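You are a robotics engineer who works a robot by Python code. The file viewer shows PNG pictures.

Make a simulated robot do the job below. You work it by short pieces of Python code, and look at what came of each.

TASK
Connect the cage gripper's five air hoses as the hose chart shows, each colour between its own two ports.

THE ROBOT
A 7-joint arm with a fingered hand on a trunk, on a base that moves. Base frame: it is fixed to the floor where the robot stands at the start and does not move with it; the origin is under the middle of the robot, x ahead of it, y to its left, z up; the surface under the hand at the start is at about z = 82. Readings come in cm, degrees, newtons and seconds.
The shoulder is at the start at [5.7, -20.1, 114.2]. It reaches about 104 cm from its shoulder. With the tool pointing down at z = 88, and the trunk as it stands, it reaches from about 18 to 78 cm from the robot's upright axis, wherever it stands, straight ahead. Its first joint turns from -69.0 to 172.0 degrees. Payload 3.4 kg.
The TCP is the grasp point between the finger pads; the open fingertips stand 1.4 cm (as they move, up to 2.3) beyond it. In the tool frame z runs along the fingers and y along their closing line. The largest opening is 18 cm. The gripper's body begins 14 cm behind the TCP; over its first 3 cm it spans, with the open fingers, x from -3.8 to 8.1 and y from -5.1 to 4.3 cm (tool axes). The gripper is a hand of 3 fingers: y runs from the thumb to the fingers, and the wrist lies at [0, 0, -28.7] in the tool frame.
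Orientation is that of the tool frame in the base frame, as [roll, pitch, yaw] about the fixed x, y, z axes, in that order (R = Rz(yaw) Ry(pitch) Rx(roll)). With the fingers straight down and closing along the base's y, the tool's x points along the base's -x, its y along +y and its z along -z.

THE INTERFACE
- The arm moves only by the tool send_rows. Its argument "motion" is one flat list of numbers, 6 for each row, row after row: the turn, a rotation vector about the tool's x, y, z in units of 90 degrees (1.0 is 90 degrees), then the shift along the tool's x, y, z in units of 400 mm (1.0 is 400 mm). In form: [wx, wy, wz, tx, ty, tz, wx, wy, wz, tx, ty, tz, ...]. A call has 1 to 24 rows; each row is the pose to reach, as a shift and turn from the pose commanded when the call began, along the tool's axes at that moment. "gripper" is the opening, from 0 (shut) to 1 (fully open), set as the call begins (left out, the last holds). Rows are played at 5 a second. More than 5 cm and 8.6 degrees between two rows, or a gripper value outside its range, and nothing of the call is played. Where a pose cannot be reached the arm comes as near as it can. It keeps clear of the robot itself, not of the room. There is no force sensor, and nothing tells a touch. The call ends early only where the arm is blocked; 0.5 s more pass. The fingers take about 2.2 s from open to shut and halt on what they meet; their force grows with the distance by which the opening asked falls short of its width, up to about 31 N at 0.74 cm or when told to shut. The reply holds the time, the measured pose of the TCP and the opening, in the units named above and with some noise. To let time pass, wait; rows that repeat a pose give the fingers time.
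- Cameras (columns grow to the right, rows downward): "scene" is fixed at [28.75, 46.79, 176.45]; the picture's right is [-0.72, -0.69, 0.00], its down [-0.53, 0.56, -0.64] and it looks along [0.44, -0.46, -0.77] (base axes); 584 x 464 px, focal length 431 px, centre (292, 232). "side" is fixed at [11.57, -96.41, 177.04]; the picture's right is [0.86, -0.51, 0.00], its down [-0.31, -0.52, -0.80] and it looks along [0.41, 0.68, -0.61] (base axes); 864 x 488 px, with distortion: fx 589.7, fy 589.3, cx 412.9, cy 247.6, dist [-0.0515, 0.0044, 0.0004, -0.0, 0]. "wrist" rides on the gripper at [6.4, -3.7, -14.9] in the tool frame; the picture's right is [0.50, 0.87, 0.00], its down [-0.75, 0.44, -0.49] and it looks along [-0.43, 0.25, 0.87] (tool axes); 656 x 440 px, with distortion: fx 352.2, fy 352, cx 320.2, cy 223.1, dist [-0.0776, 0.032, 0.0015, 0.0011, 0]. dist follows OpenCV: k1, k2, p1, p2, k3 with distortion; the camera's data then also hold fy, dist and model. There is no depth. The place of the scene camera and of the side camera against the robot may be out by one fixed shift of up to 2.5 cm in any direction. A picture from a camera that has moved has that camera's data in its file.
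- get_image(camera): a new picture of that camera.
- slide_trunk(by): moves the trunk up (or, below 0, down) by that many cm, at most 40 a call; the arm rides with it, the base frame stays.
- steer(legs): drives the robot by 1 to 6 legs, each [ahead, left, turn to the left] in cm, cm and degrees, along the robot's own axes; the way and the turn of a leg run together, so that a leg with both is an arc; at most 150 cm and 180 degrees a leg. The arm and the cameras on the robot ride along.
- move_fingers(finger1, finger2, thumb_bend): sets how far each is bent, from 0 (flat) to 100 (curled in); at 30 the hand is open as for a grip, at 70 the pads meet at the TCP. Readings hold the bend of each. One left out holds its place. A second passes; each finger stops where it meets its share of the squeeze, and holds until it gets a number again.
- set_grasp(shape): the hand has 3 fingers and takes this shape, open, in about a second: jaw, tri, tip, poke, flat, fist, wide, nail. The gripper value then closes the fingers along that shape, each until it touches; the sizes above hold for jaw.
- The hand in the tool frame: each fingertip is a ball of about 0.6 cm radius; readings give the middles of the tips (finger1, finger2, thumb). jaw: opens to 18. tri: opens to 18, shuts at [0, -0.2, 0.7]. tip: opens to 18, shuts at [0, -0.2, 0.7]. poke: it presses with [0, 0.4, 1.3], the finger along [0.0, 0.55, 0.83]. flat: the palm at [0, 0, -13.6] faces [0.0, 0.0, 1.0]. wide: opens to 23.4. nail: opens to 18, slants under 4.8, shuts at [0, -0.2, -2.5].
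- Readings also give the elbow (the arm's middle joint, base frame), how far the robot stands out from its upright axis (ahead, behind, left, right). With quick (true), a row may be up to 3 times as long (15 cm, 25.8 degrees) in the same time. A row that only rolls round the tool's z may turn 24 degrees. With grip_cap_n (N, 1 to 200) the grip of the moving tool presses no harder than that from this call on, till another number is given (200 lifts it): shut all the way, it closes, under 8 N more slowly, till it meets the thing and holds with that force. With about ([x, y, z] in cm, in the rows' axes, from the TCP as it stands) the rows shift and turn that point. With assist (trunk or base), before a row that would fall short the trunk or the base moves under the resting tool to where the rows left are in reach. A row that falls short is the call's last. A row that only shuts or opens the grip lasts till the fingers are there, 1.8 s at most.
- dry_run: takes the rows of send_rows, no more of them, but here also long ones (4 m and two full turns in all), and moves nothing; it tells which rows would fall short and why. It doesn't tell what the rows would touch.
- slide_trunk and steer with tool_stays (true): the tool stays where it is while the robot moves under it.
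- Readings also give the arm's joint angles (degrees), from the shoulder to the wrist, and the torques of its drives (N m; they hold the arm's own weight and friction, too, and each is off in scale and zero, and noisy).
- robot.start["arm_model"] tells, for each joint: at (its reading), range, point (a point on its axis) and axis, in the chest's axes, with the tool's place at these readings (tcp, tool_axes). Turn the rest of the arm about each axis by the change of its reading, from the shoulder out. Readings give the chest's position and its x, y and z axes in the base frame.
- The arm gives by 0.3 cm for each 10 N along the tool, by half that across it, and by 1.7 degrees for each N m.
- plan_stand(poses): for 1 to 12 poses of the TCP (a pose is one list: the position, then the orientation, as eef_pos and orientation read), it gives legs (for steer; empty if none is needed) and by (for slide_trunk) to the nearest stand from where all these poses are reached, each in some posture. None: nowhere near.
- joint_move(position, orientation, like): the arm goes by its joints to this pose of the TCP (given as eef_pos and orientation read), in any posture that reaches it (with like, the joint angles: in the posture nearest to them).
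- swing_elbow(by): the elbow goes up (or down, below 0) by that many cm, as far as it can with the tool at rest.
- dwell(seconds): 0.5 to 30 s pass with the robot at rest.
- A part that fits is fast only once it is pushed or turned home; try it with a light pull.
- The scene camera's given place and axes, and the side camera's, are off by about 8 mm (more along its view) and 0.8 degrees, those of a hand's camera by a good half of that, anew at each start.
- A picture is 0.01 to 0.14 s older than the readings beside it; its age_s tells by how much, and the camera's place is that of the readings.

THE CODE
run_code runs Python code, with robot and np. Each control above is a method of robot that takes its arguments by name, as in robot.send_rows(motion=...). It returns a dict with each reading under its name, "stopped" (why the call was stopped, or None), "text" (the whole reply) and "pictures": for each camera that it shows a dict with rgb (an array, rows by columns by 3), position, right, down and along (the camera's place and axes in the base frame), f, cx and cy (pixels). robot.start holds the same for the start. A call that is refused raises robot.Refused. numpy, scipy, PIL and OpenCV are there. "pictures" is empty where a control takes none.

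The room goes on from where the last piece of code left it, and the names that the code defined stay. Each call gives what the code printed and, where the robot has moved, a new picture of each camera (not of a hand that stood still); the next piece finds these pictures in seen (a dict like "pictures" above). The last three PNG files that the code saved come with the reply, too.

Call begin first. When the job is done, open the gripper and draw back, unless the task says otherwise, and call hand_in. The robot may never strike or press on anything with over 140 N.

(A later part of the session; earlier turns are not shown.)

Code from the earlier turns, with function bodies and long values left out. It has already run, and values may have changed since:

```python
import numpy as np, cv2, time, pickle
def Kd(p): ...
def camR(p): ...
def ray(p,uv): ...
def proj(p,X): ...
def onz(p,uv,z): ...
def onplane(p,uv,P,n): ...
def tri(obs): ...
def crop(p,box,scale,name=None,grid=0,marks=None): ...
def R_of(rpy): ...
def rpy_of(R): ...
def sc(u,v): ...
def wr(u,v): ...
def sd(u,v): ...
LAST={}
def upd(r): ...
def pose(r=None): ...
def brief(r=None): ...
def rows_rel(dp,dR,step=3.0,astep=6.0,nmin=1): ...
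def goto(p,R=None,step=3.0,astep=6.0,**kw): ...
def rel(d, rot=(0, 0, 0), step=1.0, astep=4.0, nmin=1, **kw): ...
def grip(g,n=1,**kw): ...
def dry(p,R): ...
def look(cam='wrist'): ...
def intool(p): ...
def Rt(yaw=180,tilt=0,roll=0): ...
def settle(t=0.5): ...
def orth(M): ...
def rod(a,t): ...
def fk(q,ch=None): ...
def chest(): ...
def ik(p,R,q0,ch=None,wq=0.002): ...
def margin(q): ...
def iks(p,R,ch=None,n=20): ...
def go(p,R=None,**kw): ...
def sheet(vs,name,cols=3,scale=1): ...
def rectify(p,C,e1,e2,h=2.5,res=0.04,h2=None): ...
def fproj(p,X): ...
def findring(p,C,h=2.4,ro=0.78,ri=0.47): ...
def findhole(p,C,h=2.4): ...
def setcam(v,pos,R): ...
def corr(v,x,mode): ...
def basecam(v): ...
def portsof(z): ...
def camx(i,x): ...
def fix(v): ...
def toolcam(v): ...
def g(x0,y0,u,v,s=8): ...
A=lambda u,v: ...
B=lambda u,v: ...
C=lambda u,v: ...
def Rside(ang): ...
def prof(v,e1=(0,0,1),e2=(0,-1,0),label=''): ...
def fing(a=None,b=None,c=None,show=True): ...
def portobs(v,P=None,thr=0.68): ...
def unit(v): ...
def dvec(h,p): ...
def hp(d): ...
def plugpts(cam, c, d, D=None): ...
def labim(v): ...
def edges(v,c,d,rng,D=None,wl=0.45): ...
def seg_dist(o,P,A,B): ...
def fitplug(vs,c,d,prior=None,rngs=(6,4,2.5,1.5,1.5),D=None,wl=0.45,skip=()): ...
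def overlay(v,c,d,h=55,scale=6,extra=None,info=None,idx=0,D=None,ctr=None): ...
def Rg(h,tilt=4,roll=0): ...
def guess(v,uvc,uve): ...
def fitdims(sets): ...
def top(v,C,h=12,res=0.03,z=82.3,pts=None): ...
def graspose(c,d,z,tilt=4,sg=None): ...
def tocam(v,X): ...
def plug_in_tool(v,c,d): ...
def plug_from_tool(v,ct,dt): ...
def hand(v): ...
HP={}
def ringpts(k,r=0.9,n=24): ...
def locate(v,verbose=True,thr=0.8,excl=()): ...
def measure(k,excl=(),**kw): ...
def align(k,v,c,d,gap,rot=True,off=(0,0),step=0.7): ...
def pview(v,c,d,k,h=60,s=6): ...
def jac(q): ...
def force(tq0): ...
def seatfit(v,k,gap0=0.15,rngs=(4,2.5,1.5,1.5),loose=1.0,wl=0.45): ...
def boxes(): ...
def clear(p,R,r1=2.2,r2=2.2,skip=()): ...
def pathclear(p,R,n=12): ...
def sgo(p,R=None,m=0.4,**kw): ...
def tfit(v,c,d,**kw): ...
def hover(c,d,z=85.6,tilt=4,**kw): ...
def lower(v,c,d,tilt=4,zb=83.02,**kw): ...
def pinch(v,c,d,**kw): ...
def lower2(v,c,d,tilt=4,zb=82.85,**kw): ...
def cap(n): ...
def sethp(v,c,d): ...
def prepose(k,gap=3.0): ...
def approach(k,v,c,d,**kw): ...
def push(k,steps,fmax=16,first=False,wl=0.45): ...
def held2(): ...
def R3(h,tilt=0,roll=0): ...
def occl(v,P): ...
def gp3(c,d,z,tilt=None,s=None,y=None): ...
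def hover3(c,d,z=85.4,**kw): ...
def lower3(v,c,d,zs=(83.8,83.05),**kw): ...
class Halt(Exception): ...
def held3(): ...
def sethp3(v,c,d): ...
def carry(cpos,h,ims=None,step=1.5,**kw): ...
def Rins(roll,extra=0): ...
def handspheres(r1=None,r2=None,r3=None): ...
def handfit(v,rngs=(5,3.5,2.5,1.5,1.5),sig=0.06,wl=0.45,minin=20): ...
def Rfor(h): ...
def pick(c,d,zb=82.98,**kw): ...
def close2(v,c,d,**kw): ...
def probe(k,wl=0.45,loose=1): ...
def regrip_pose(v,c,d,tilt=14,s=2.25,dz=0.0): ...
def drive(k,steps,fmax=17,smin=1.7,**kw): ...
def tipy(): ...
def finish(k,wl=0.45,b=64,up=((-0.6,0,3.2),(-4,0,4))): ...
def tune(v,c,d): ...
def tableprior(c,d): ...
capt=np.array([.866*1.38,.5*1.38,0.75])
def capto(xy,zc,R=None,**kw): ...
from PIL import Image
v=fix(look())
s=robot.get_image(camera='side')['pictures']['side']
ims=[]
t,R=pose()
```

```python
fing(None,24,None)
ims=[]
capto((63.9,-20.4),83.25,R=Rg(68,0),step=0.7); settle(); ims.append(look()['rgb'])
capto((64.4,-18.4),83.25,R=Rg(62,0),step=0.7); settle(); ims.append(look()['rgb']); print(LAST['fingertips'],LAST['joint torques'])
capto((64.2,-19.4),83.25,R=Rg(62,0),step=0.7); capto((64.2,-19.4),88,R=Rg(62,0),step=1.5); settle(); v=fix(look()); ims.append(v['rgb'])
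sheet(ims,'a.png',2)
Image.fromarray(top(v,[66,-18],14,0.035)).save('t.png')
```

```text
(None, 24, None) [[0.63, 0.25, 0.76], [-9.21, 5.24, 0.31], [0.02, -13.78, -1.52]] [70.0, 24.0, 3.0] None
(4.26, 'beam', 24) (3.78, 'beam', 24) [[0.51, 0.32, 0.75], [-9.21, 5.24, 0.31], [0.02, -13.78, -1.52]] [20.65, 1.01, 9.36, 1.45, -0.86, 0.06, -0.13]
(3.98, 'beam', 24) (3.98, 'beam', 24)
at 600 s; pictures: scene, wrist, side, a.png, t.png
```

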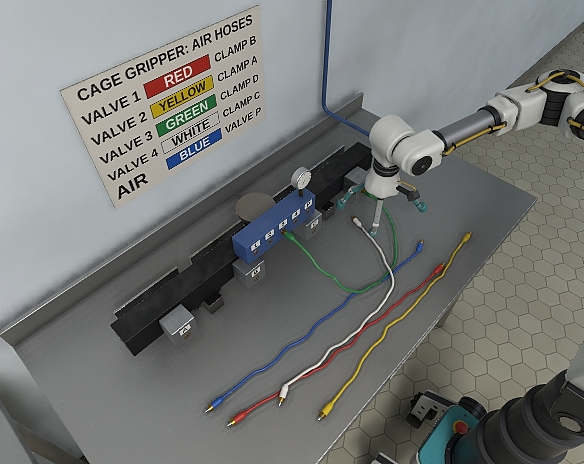

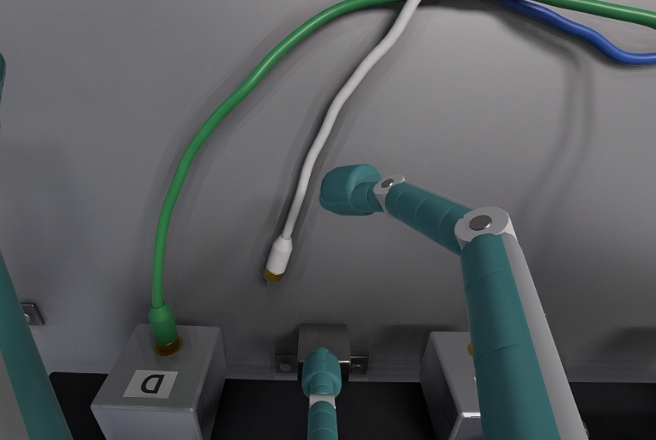

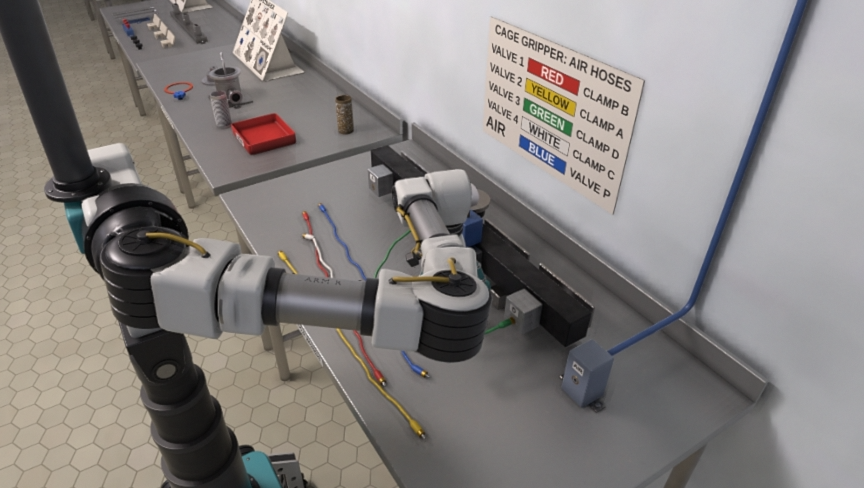

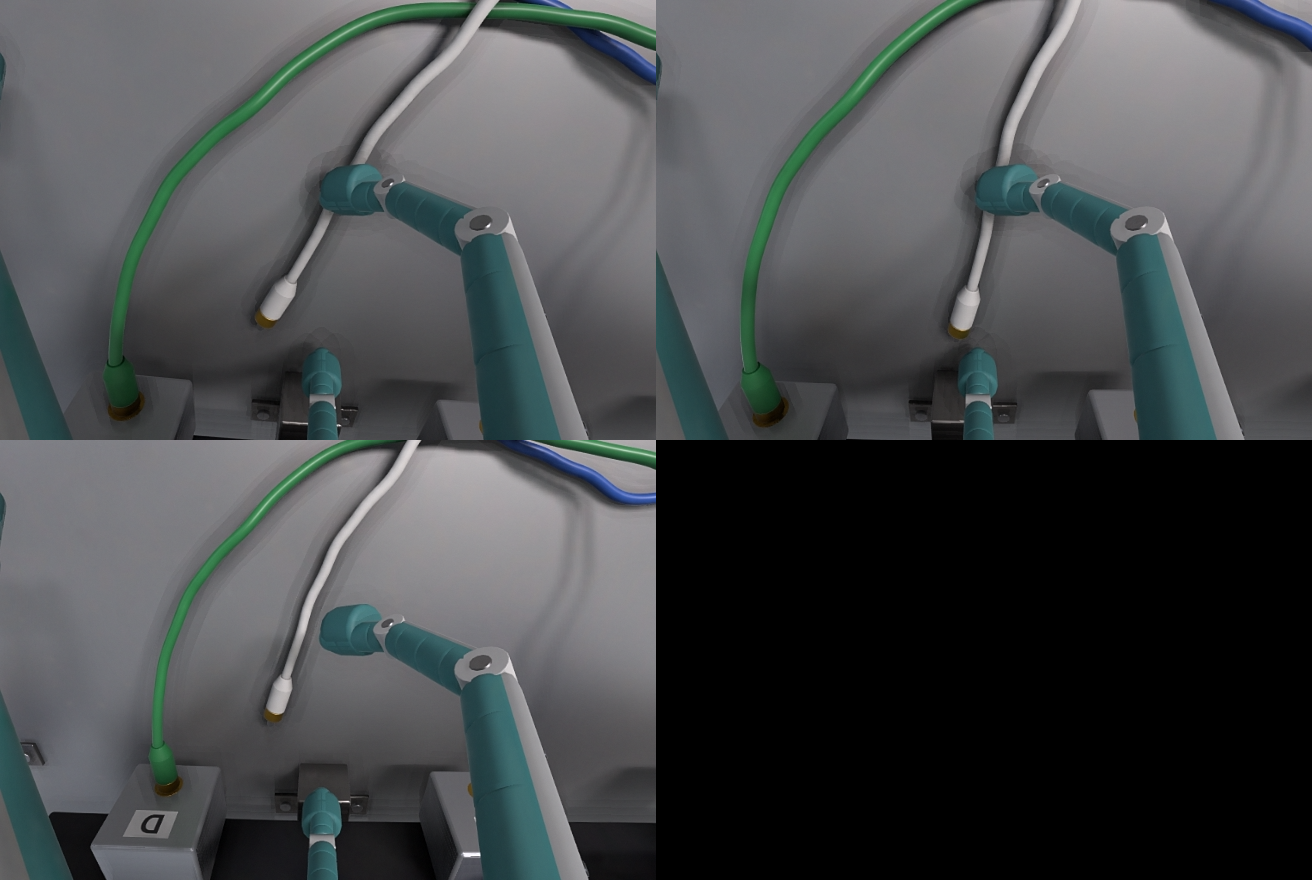

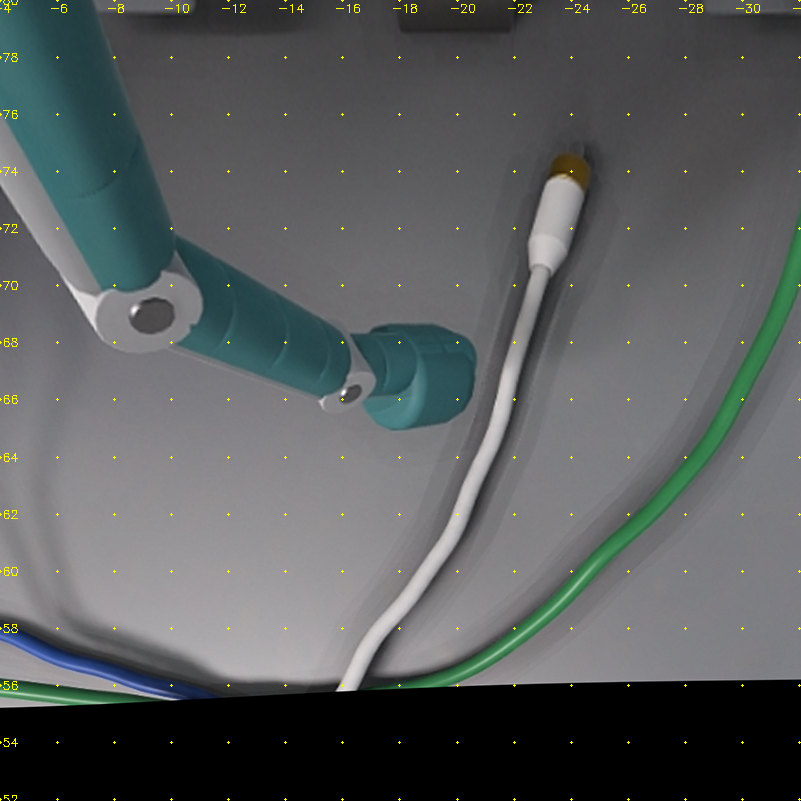

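```python
c,d=guess(v,(271,281),(284,237)); print(c,hp(d))
c,d=tfit(v,c,d)
rel([0,0,3],step=1.5)
fing(63,63,0)
SG=2.0; TILT=7
v,c,d=pick(c,d)
sheet([overlay(v,c,d,60,5),v['rgb']],'a.png',2)
```

```text
[ 74.252 -24.023  82.68 ] [-14.934   0.   ]
table plug [ 73.783 -23.916  82.627] [-16.551  -0.552] inl 58 60
(63, 63, 0) [[1.82, 1.1, 0.73], [-2.13, 1.11, 0.89], [0.02, -13.78, -1.52]] [63.0, 62.0, 3.0] None
clear [(0.84, 'plugD', 23), (3.14, 'clampD', 19), (5.51, 'clampC', 10)]
table plug [ 73.68  -24.064  82.601] [-15.888   0.7  ] inl 52 53
table plug [ 73.742 -24.033  82.62 ] [-15.579   0.727] inl 56 56
  in tool (array([0.164, 2.62 , 2.004]), array([0.007, 0.994, 0.107])) tcp [ 70.966 -23.407  84.295] [21.3, 1.5, 9.53, 1.72] [[1.82, 1.1, 0.73], [-1.93, 1.08, 0.65]]
table plug [ 73.645 -24.002  82.592] [-15.909   0.864] inl 59 60
  in tool (array([0.   , 2.632, 1.228]), array([0.003, 0.994, 0.105])) tcp [ 70.992 -23.238  83.496] [21.41, 1.2, 9.53, 1.81] [[1.82, 1.1, 0.73], [-1.93, 1.08, 0.65]]
Traceback (most recent call last):
  File "code79", line 7, in <module>
    sheet([overlay(v,c,d,60,5),v['rgb']],'a.png',2)
    ~~~~~^^^^^^^^^^^^^^^^^^^^^^^^^^^^^^^^^^^^^^^^^^
  File "code10", line 15, in sheet
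    Image.fromarray(np.vstack([np.hstack(ims[i:i+cols]) for i in range(0,len(ims),cols)])).save(name)
                               ~~~~~~~~~^^^^^^^^^^^^^^^
ValueError: all the input array dimensions except for the concatenation axis must match exactly, but along dimension 0, the array at index 0 has size 600 and the array at index 1 has size 440
at 610 s; pictures: scene, wrist, side
```

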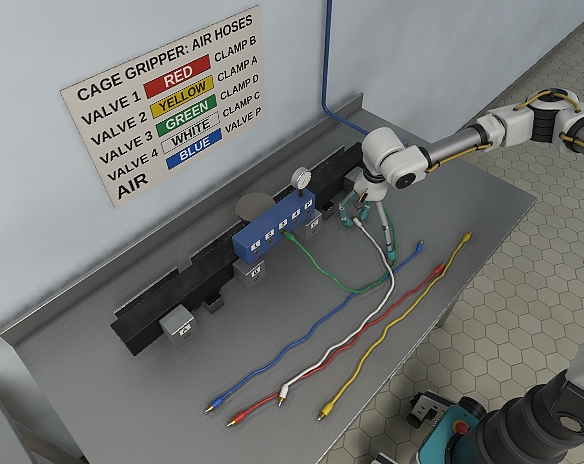

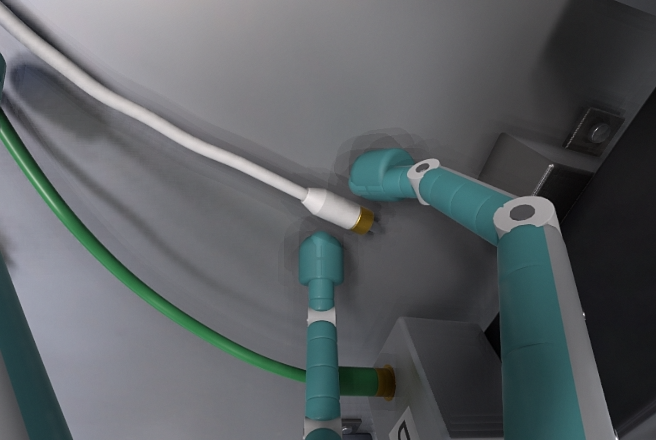

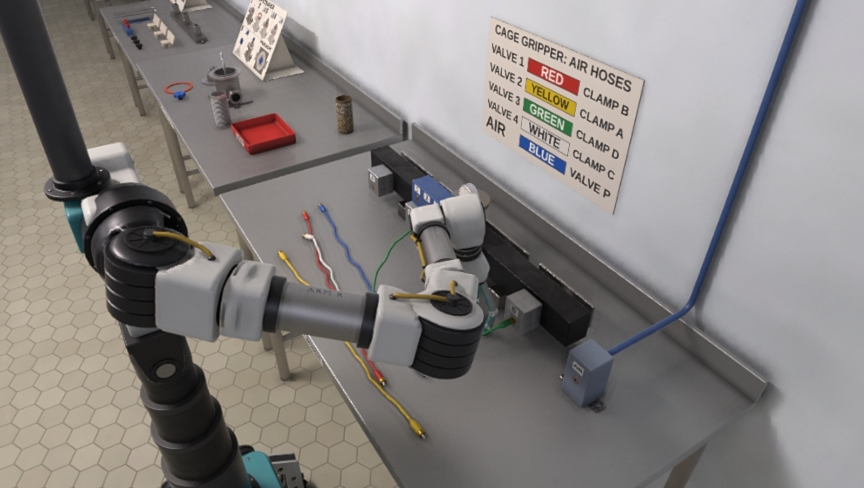

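```python
ims=[]
try:
    v,c,d=close2(v,c,d); ims.append(overlay(v,c,d,45,4))
    h=hp(d)[0]
    v,c,d=carry(c+[0,0,1.0],h,ims,step=0.6)
    v,c,d=carry(c+[-0.3,1.5,2.0],h,ims)
    v,c,d=carry(c+[-0.3,3.0,1.8],h,ims)
except Halt as e: print('HALT',e)
sheet(ims,'a.png',4)
```

```text
(70, 70, None) [[0.96, 0.21, 0.89], [-1.1, 0.23, 0.92], [0.02, -13.78, -1.52]] [68.0, 68.0, 3.0] None
[[0.98, 0.3, 0.92], [-1.07, 0.33, 0.83]] [19.76, 0.8, 8.23, 1.46]
table plug [ 73.225 -23.944  82.651] [-15.586   0.728] inl 32 32
  pinch in tool [-0.083  2.211  1.346] [0.009 0.994 0.109] pivot [-0.1    0.315  1.138] s 1.90
t 612.8 in hand c [-0.09  2.21  1.35] piv [-0.1   1.18] yaw/tilt -0.4 4.9 | world [ 73.38 -24.15  83.36] hp [-15.6   1.3] inl 34 36 tips [ 0.98  0.3   0.92 -1.07  0.33  0.83]
t 613.6 in hand c [-0.05  2.22  1.28] piv [-0.1   1.18] yaw/tilt -1.4 3.1 | world [ 73.11 -22.66  85.53] hp [-14.6   2. ] inl 32 32 tips [ 0.98  0.3   0.92 -1.07  0.33  0.83]
t 614.7 in hand c [-0.02  2.23  1.25] piv [-0.09  1.18] yaw/tilt -2.1 2.1 | world [ 72.84 -19.78  87.4 ] hp [-15.   1.] inl 33 33 tips [ 0.98  0.3   0.92 -1.07  0.33  0.83]
at 615 s; pictures: scene, wrist, side, a.png
```

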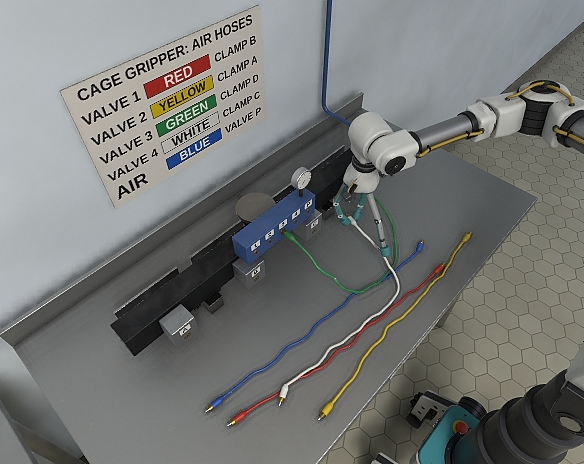

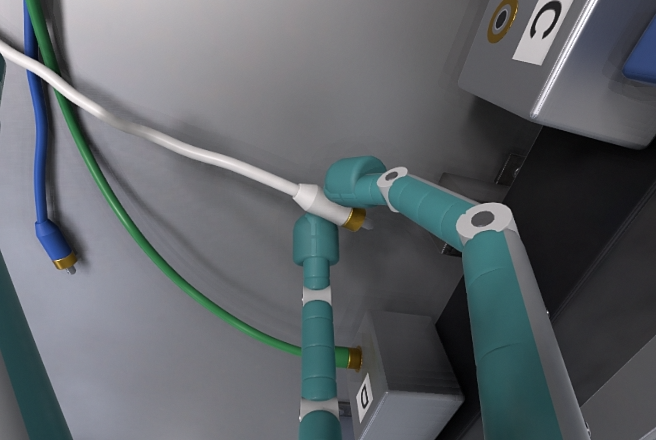

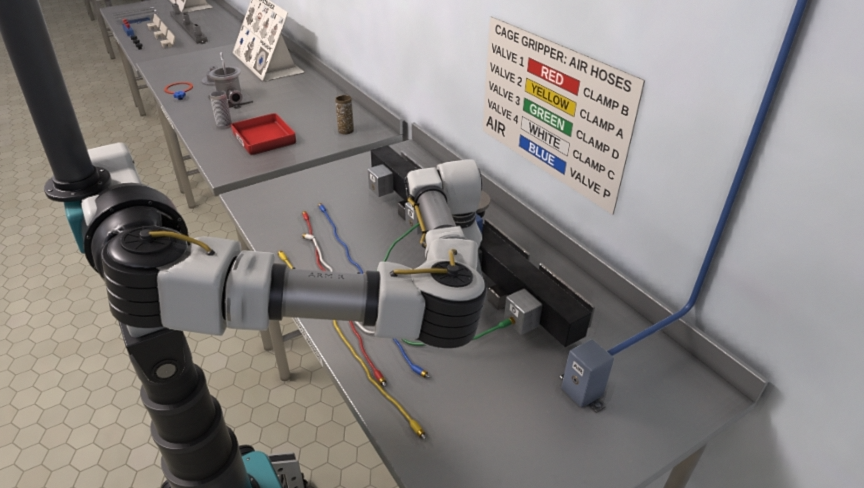

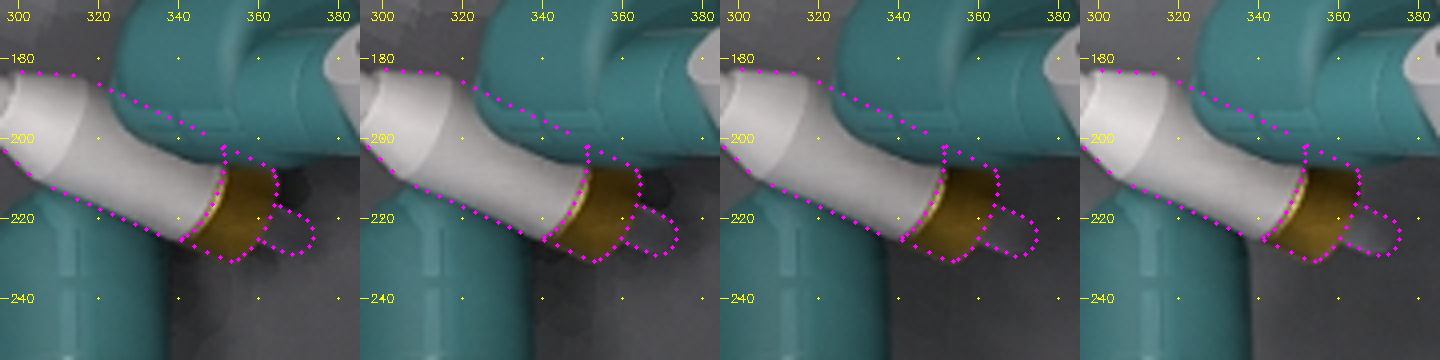

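```python
ims=[]
try:
    for y,h in ((-17,-10),(-14.5,-6),(-12,-3),(-9.55,0)):
        v,c,d=carry([72.6,y,87.5],h,ims)
        if abs(np.degrees(np.arctan2(-HP['d'][0],HP['d'][1])))>3.6: raise Halt('yaw')
    print(clear(*pose()))
except Halt as e: print('HALT',e)
sheet(ims,'a.png',4)
```

```text
t 615.6 in hand c [0.   2.23 1.23] piv [-0.09  1.18] yaw/tilt -2.7 1.4 | world [ 72.71 -17.16  87.42] hp [-9.5  0.5] inl 34 34 tips [ 0.98  0.3   0.92 -1.09  0.31  0.97]
t 616.5 in hand c [0.08 2.24 1.18] piv [-0.07  1.18] yaw/tilt -4.4 -0.1 | world [ 72.71 -14.51  87.56] hp [-4.1  1.8] inl 36 36 tips [ 0.98  0.3   0.92 -1.09  0.31  0.97]
HALT yaw
at 617 s; pictures: scene, wrist, side, a.png
```

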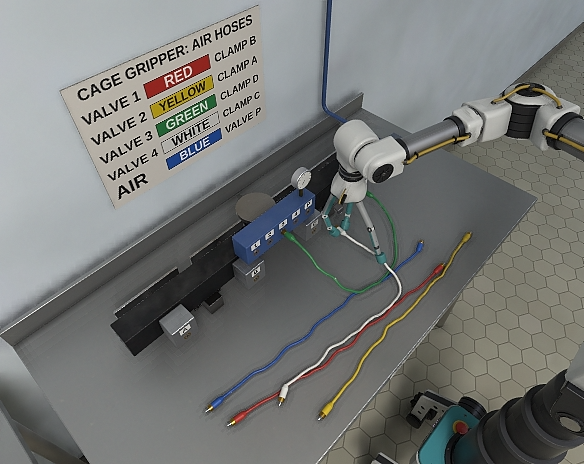

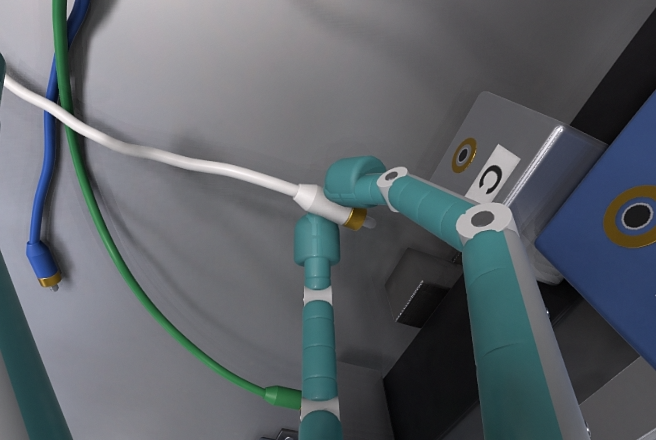

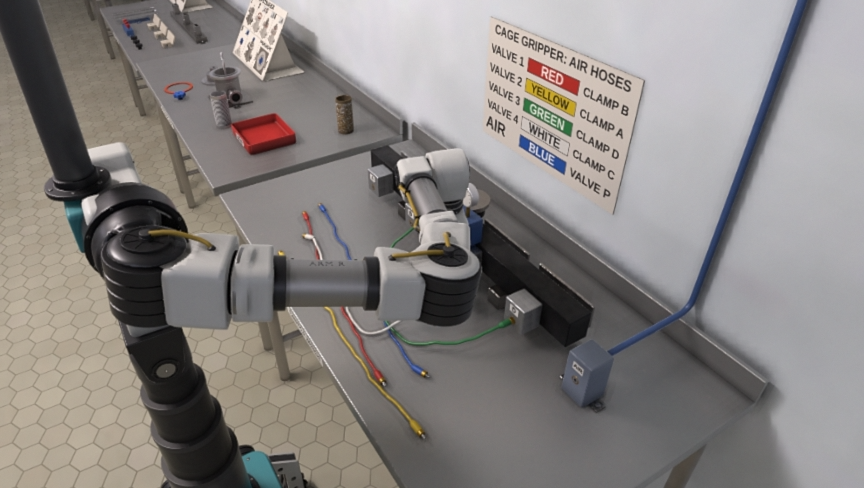

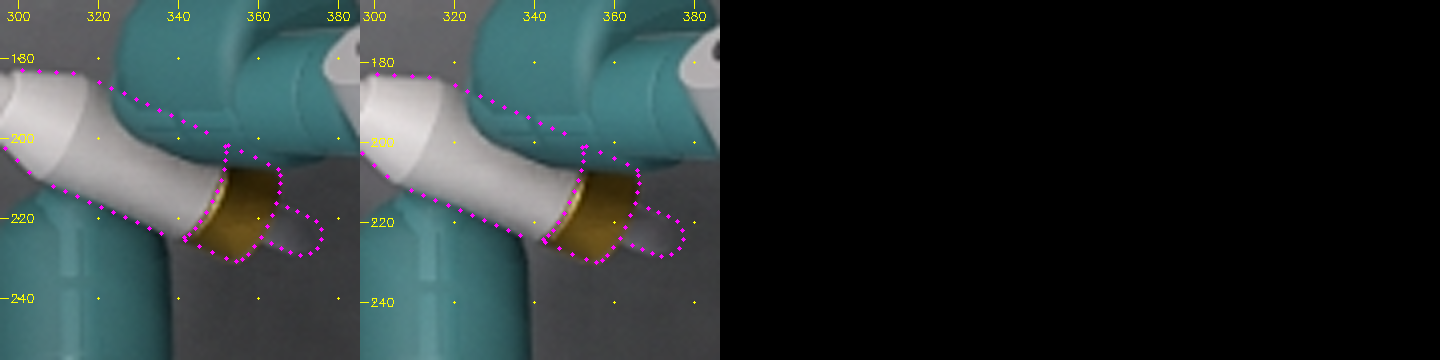

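```python
ims=[]
def yawh(): return np.degrees(np.arctan2(-HP['d'][0],HP['d'][1]))
try:
    for p,h in (([72.3,-14.5,87.5],8),([71.5,-12,88.5],17),([71,-9.5,89.5],25)):
        v,c,d=carry(p,h,ims)
        if abs(yawh())>4.8: raise Halt('yaw')
    print(clear(*pose()))
except Halt as e: print('HALT',e)
sheet(ims,'a.png',4)
```

```text
HALT grip lost [[0.59, 0.33, 0.78], [-0.58, 0.27, 0.77], [0.02, -13.78, -1.52]]
Traceback (most recent call last):
  File "code82", line 9, in <module>
    sheet(ims,'a.png',4)
    ~~~~~^^^^^^^^^^^^^^^
  File "code10", line 15, in sheet
    Image.fromarray(np.vstack([np.hstack(ims[i:i+cols]) for i in range(0,len(ims),cols)])).save(name)
                    ~~~~~~~~~^^^^^^^^^^^^^^^^^^^^^^^^^^^^^^^^^^^^^^^^^^^^^^^^^^^^^^^^^^^^
ValueError: need at least one array to concatenate
at 622 s; pictures: scene, wrist, side
```

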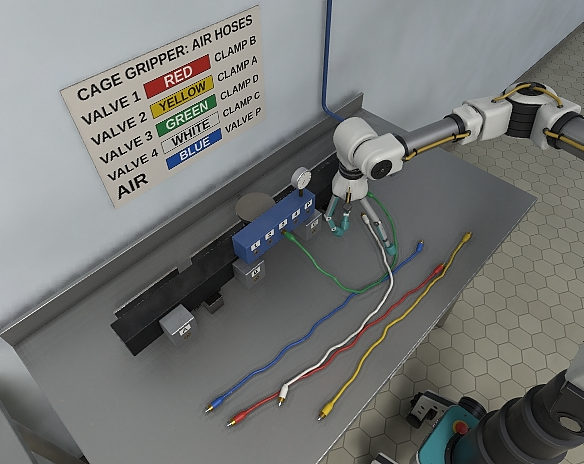

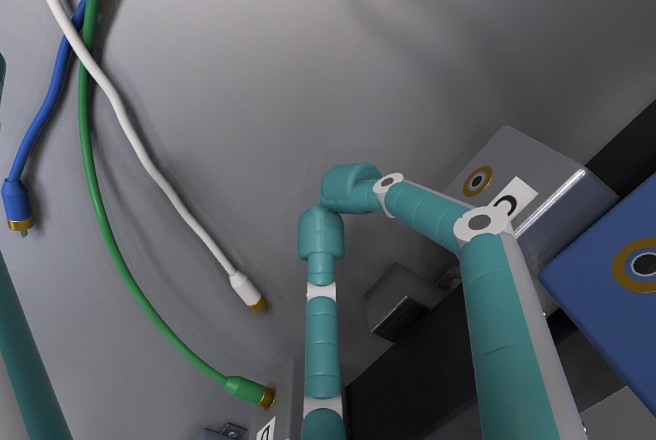

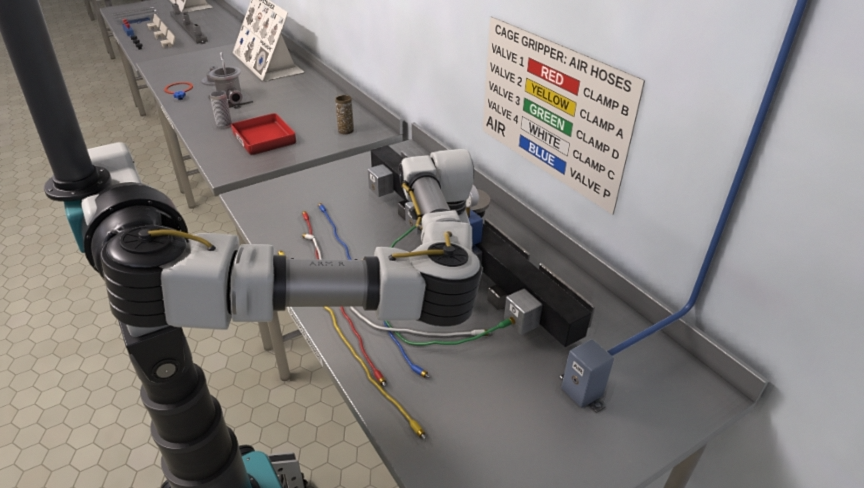

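```python
v=fix(look())
c,d=guess(v,(262,309),(236,276)); print(c,hp(d))
c,d=tfit(v,c,d)
Image.fromarray(top(v,[66,-22],12,0.03)).save('t.png')
rel([-2,0,3],step=1.5)
fing(69,69,59)
for s in (2.35,3.0,4.5):
    p,R=gp3(c,d,83.0,s=s); print(s,p,clear(p,R),dry(p,R).split('\n')[0])
print(LAST['joint angles'])
```

```text
[ 72.721 -27.157  82.68 ] [-29.579   0.   ]
table plug [ 72.348 -26.987  82.626] [-29.186  -0.502] inl 45 60
(69, 69, 59) [[0.64, 0.48, 0.71], [-0.67, 0.37, 0.66], [-0.02, -4.49, 1.2]] [69.0, 69.0, 59.0] None
2.35 [ 70.838 -24.769  83.718] [(2.1, 'clampD', 26), (3.89, 'plugD', 36), (4.71, 'beam', 26)] every row is in reach
3.0 [ 70.271 -24.452  83.718] [(2.48, 'clampD', 26), (4.45, 'plugD', 36), (5.28, 'beam', 26)] every row is in reach
4.5 [ 68.961 -23.72   83.718] [(3.6, 'clampD', 26), (5.5, 'plugD', 21), (6.59, 'beam', 26)] every row is in reach
[84.5, 30.2, -90.0, 102.0, 83.3, -87.9, 68.4]
at 625 s; pictures: scene, wrist, side, t.png
```

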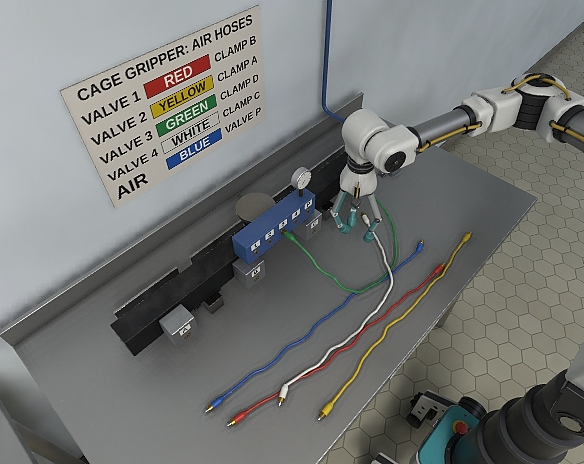

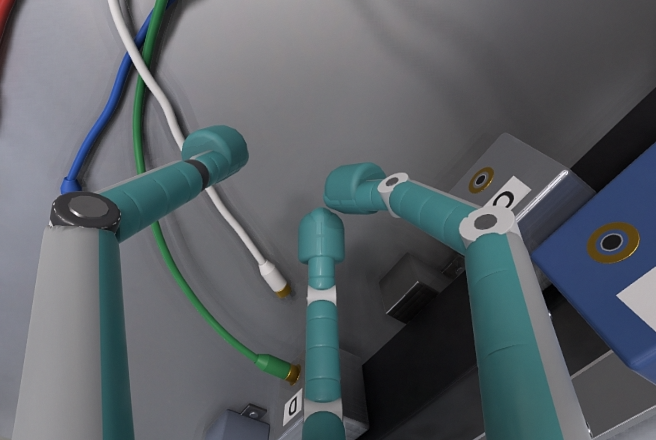

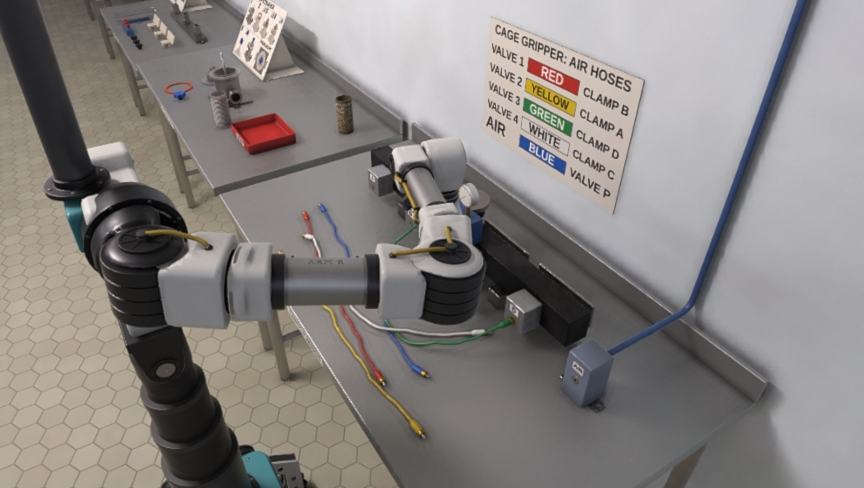

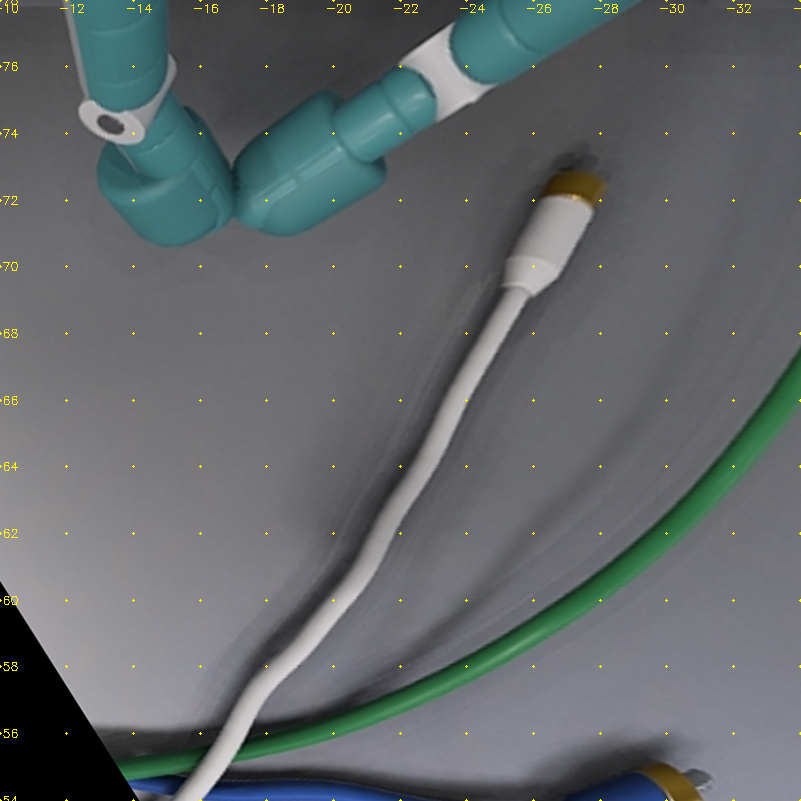

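```python
ims=[]
rel([-4,-2,1],step=2)
fing(70,24,0)
ok=capto((62.6,-23.5),90,R=Rg(68,0)) and capto((62.6,-23.5),85.5,R=Rg(68,0),step=1.5)
settle(); ims.append(look()['rgb'])
if ok:
    capto((62.6,-23.5),83.25,R=Rg(68,0),step=0.6); settle(); ims.append(look()['rgb'])
    capto((64.2,-18.4),83.25,R=Rg(62,0),step=0.8); settle(); ims.append(look()['rgb'])
    capto((64.0,-13.4),83.25,R=Rg(50,0),step=0.8); settle(); ims.append(look()['rgb']); print(LAST['fingertips'],LAST['joint torques'])
sheet(ims,'a.png',2)
```

```text
(70, 24, 0) [[0.47, 0.26, 0.71], [-8.52, 4.95, 0.57], [0.03, -12.17, -0.55]] [70.0, 29.0, 29.0] None
(3.39, 'clampD', 19) (3.24, 'clampD', 24) (3.24, 'clampD', 24) (4.04, 'beam', 24) (2.8, 'clampC', 24) [[0.47, 0.26, 0.71], [-9.09, 5.33, 0.4], [0.02, -13.8, -1.55]] [21.42, 0.9, 9.46, 1.95, -0.91, 0.02, -0.11]
at 638 s; pictures: scene, wrist, side, a.png
```

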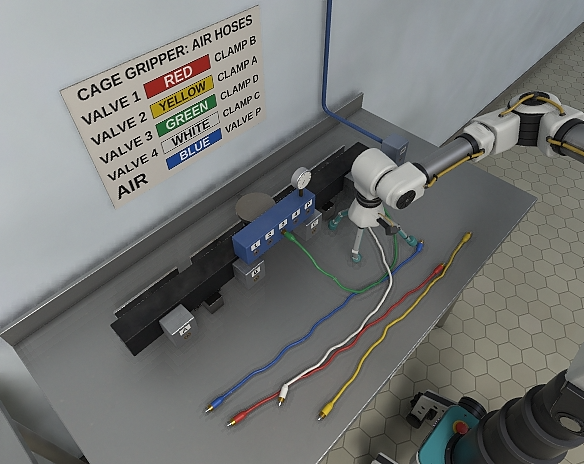

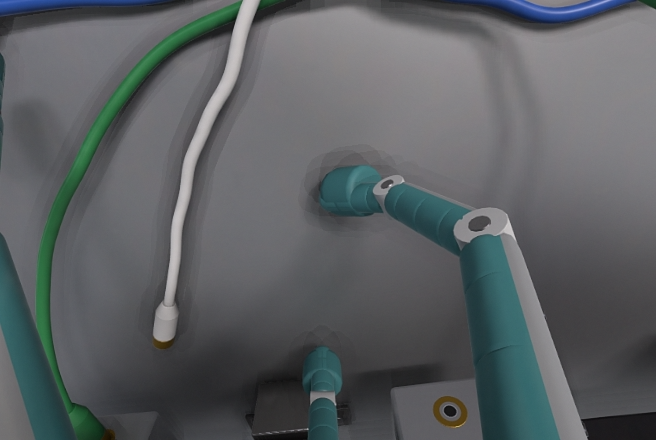

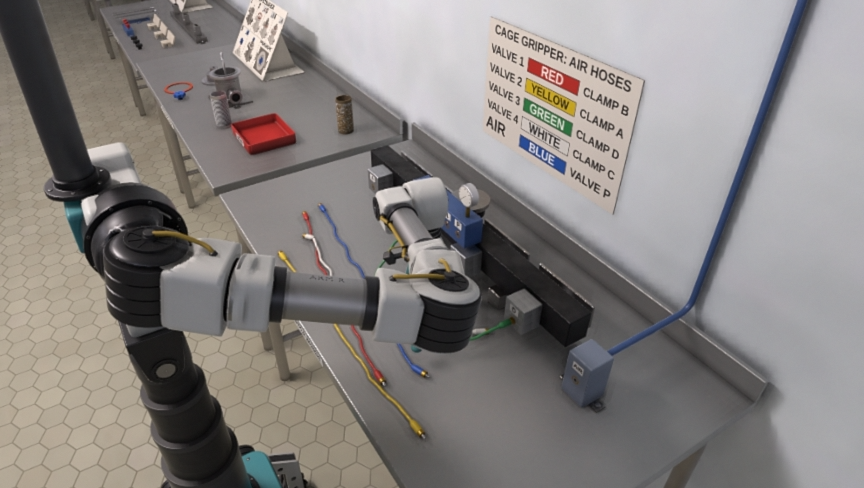

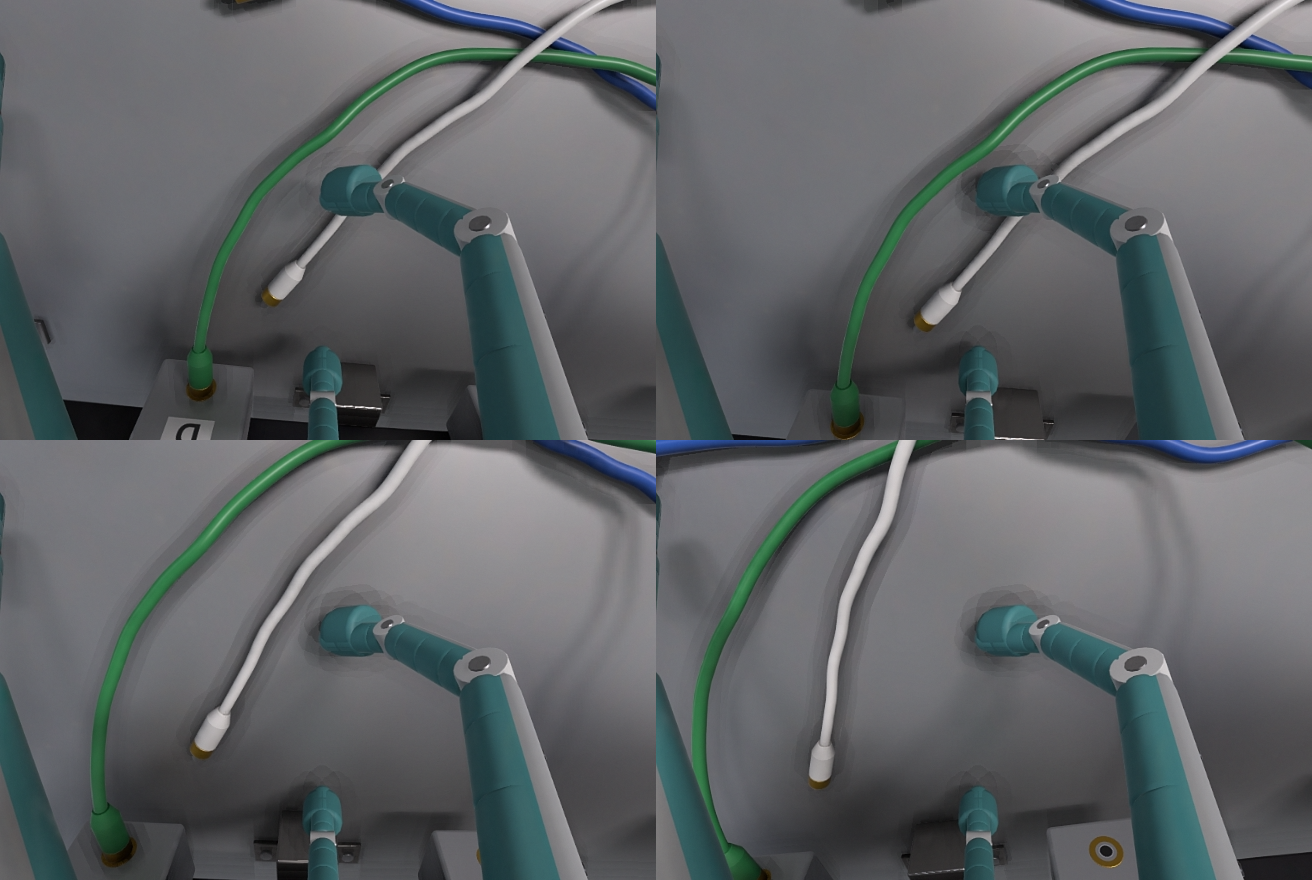

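```python
tq0=np.array(LAST['joint torques']); ims=[]
for i in range(8):
    rel([0,0,-0.08],step=0.1); settle()
    t,R=pose(); F=force(tq0); b=t+R@np.array(LAST['fingertips'][0])
    print(i,'ball',np.round(b,2),'F',np.round(F[:3],1),LAST['fingertips'][0],LAST['joint torques'][:4])
    if abs(F[2])>5: break
v=fix(look()); print(hand(v)[0],pose()[0])
rel([0,0,1.0],step=0.5)
```

```text
0 ball [ 64.14 -14.21  83.43] F [ 0.2  0.6 -0.9] [0.47, 0.26, 0.71] [21.07, -0.03, 9.3, 1.56]
1 ball [ 64.18 -14.    83.21] F [-0.2  0.4 -0.5] [0.47, 0.26, 0.71] [20.93, 0.0, 9.38, 2.07]
2 ball [ 64.2  -14.02  83.19] F [-0.   0.2 -0.3] [0.47, 0.26, 0.71] [21.24, 0.33, 9.38, 1.87]
3 ball [ 64.19 -14.09  83.  ] F [-0.   0.5 -0.4] [0.47, 0.26, 0.71] [21.17, -0.04, 9.39, 1.86]
4 ball [ 64.29 -14.    82.9 ] F [-0.1  0.2 -0.3] [0.47, 0.26, 0.71] [21.14, 0.33, 9.44, 1.87]
5 ball [ 64.21 -14.14  82.89] F [-0.2  0.6  0. ] [0.47, 0.26, 0.71] [21.31, -0.24, 9.52, 1.85]
6 ball [ 64.14 -14.12  82.71] F [-0.3  0.6 -0.7] [0.47, 0.26, 0.71] [20.69, -0.31, 9.24, 2.2]
7 ball [ 64.11 -14.13  82.68] F [ 0.7 -0.  -2.9] [0.47, 0.24, 0.72] [20.41, 0.82, 8.38, 1.17]
[ 64.419 -14.563  83.489] [ 64.31 -14.61  83.4 ]
at 646 s; pictures: scene, wrist, side
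```

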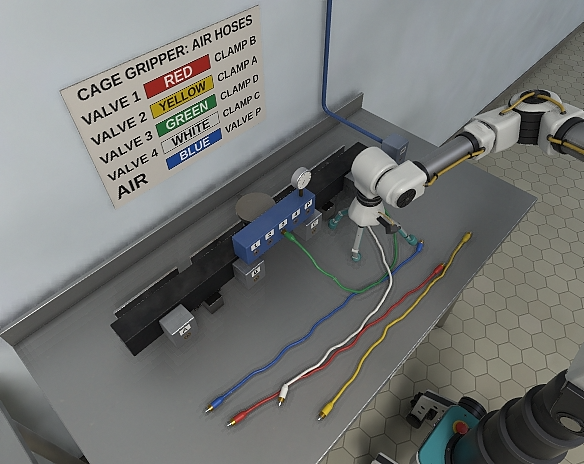

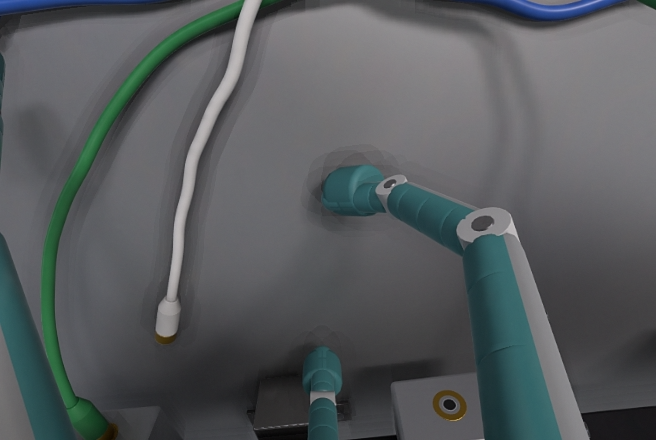

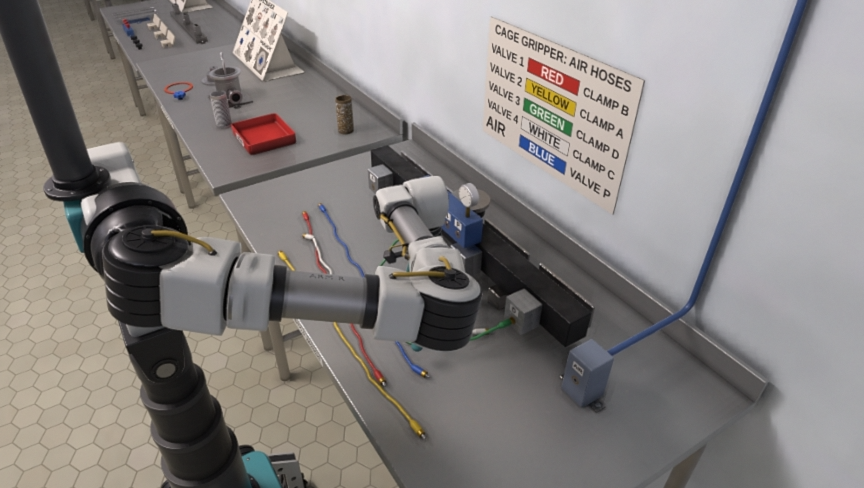

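```python
ims=[]
rel([0,0,2.5],step=1.5)
ok=capto((62.8,-23.5),86,R=Rg(68,0))
settle(); ims.append(look()['rgb'])
if ok:
    capto((62.8,-23.5),82.92,R=Rg(68,0),step=0.6); settle(); ims.append(look()['rgb']); t,R=pose(); print(t+R@np.array(LAST['fingertips'][0]),LAST['joint torques'])
    capto((64.2,-18.4),82.92,R=Rg(62,0),step=0.8); settle(); ims.append(look()['rgb']); t,R=pose(); print(t+R@np.array(LAST['fingertips'][0]),LAST['joint torques'])
    capto((63.5,-13.4),82.92,R=Rg(50,0),step=0.8); settle(); ims.append(look()['rgb']); print(LAST['fingertips'],LAST['joint torques'])
sheet(ims,'a.png',2)
```

```text
(3.18, 'clampD', 24) (3.18, 'clampD', 24) [ 63.082 -23.976  83.04 ] [19.43, 1.8, 9.22, 1.87, -0.85, -0.01, -0.08]
(4.04, 'beam', 24) [ 64.759 -18.932  82.99 ] [20.8, 1.2, 9.26, 1.87, -0.85, 0.1, -0.13]
(2.9, 'clampC', 24) [[0.52, 0.35, 0.74], [-9.09, 5.33, 0.4], [0.02, -13.8, -1.55]] [20.81, 0.51, 9.04, 2.29, -0.71, 0.15, -0.12]
at 656 s; pictures: scene, wrist, side, a.png
```

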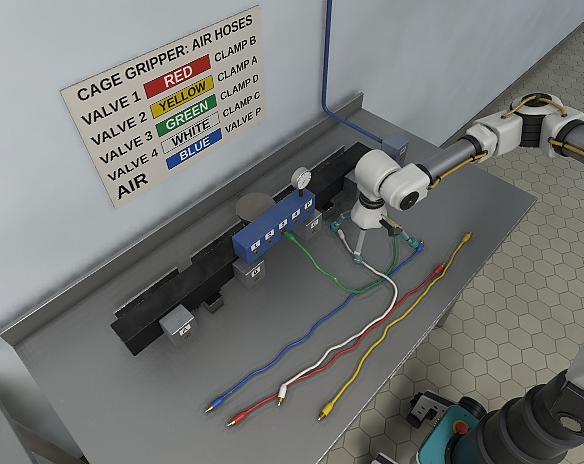

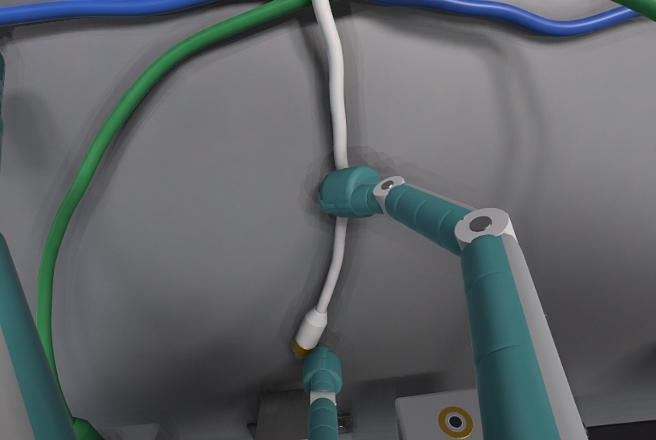

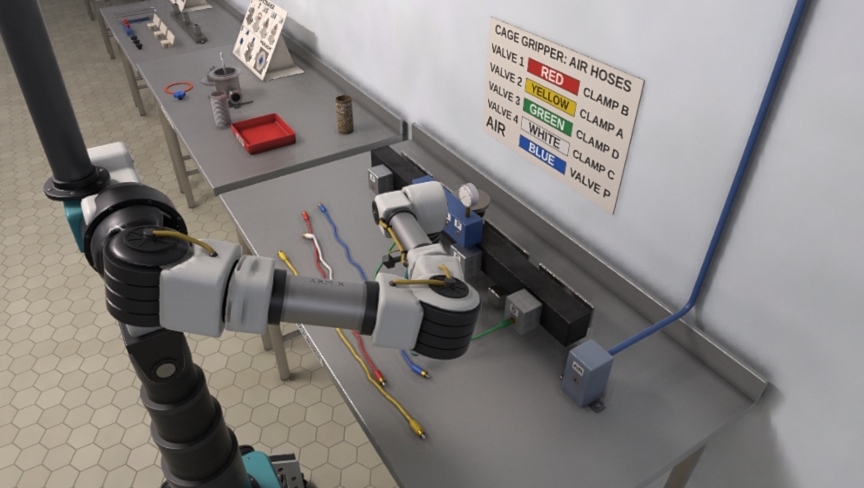

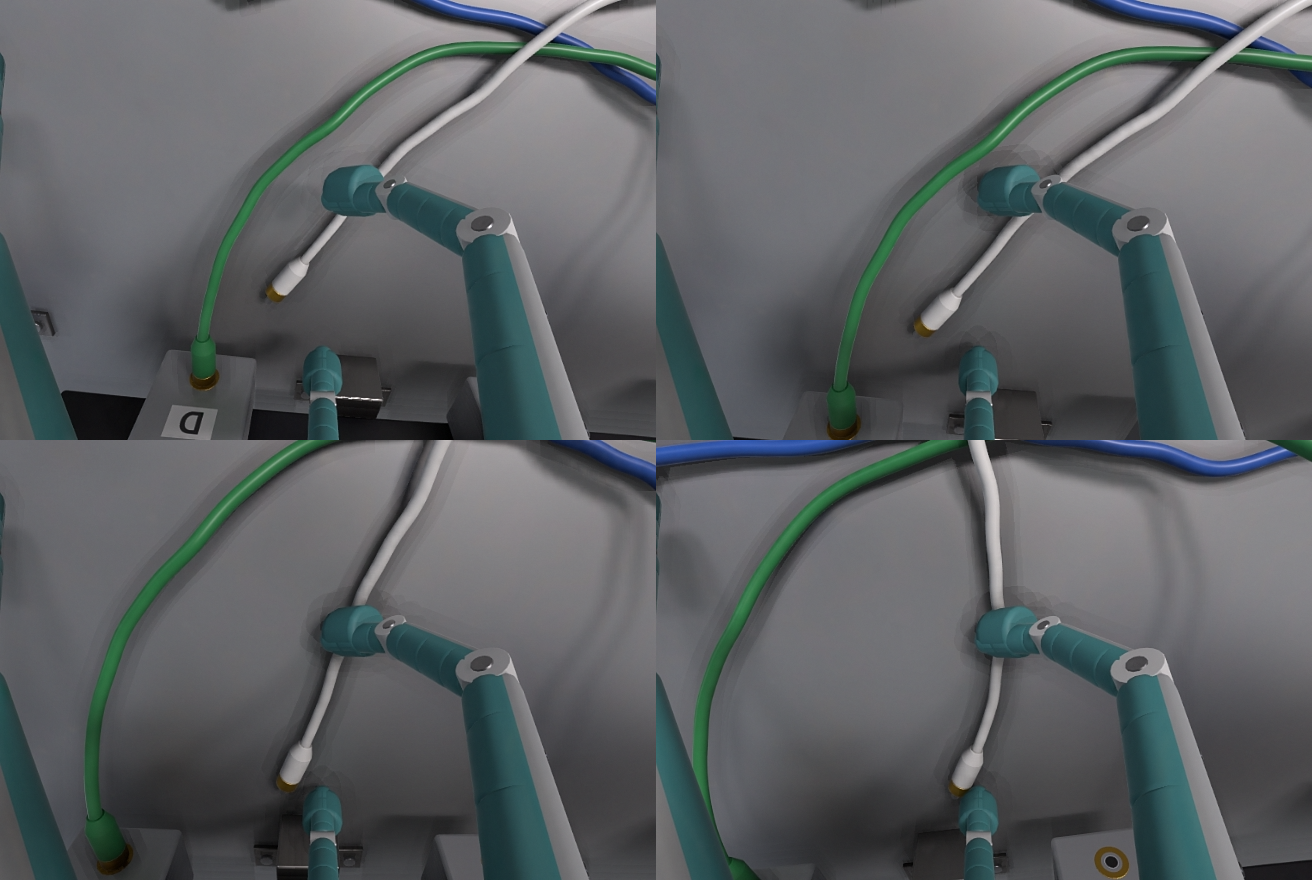

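```python
capto((63.2,-16.0),82.95,R=Rg(50,0),step=0.6); capto((63.2,-18.0),82.95,R=Rg(55,0),step=0.6)
capto((63.2,-18.0),89,R=Rg(55,0),step=1.2); settle(); v=fix(look())
Image.fromarray(top(v,[66,-18],14,0.035)).save('t.png')
```

```text
(5.46, 'beam', 24) (5.23, 'beam', 24) (5.23, 'beam', 24)
at 661 s; pictures: scene, wrist, side, t.png
```

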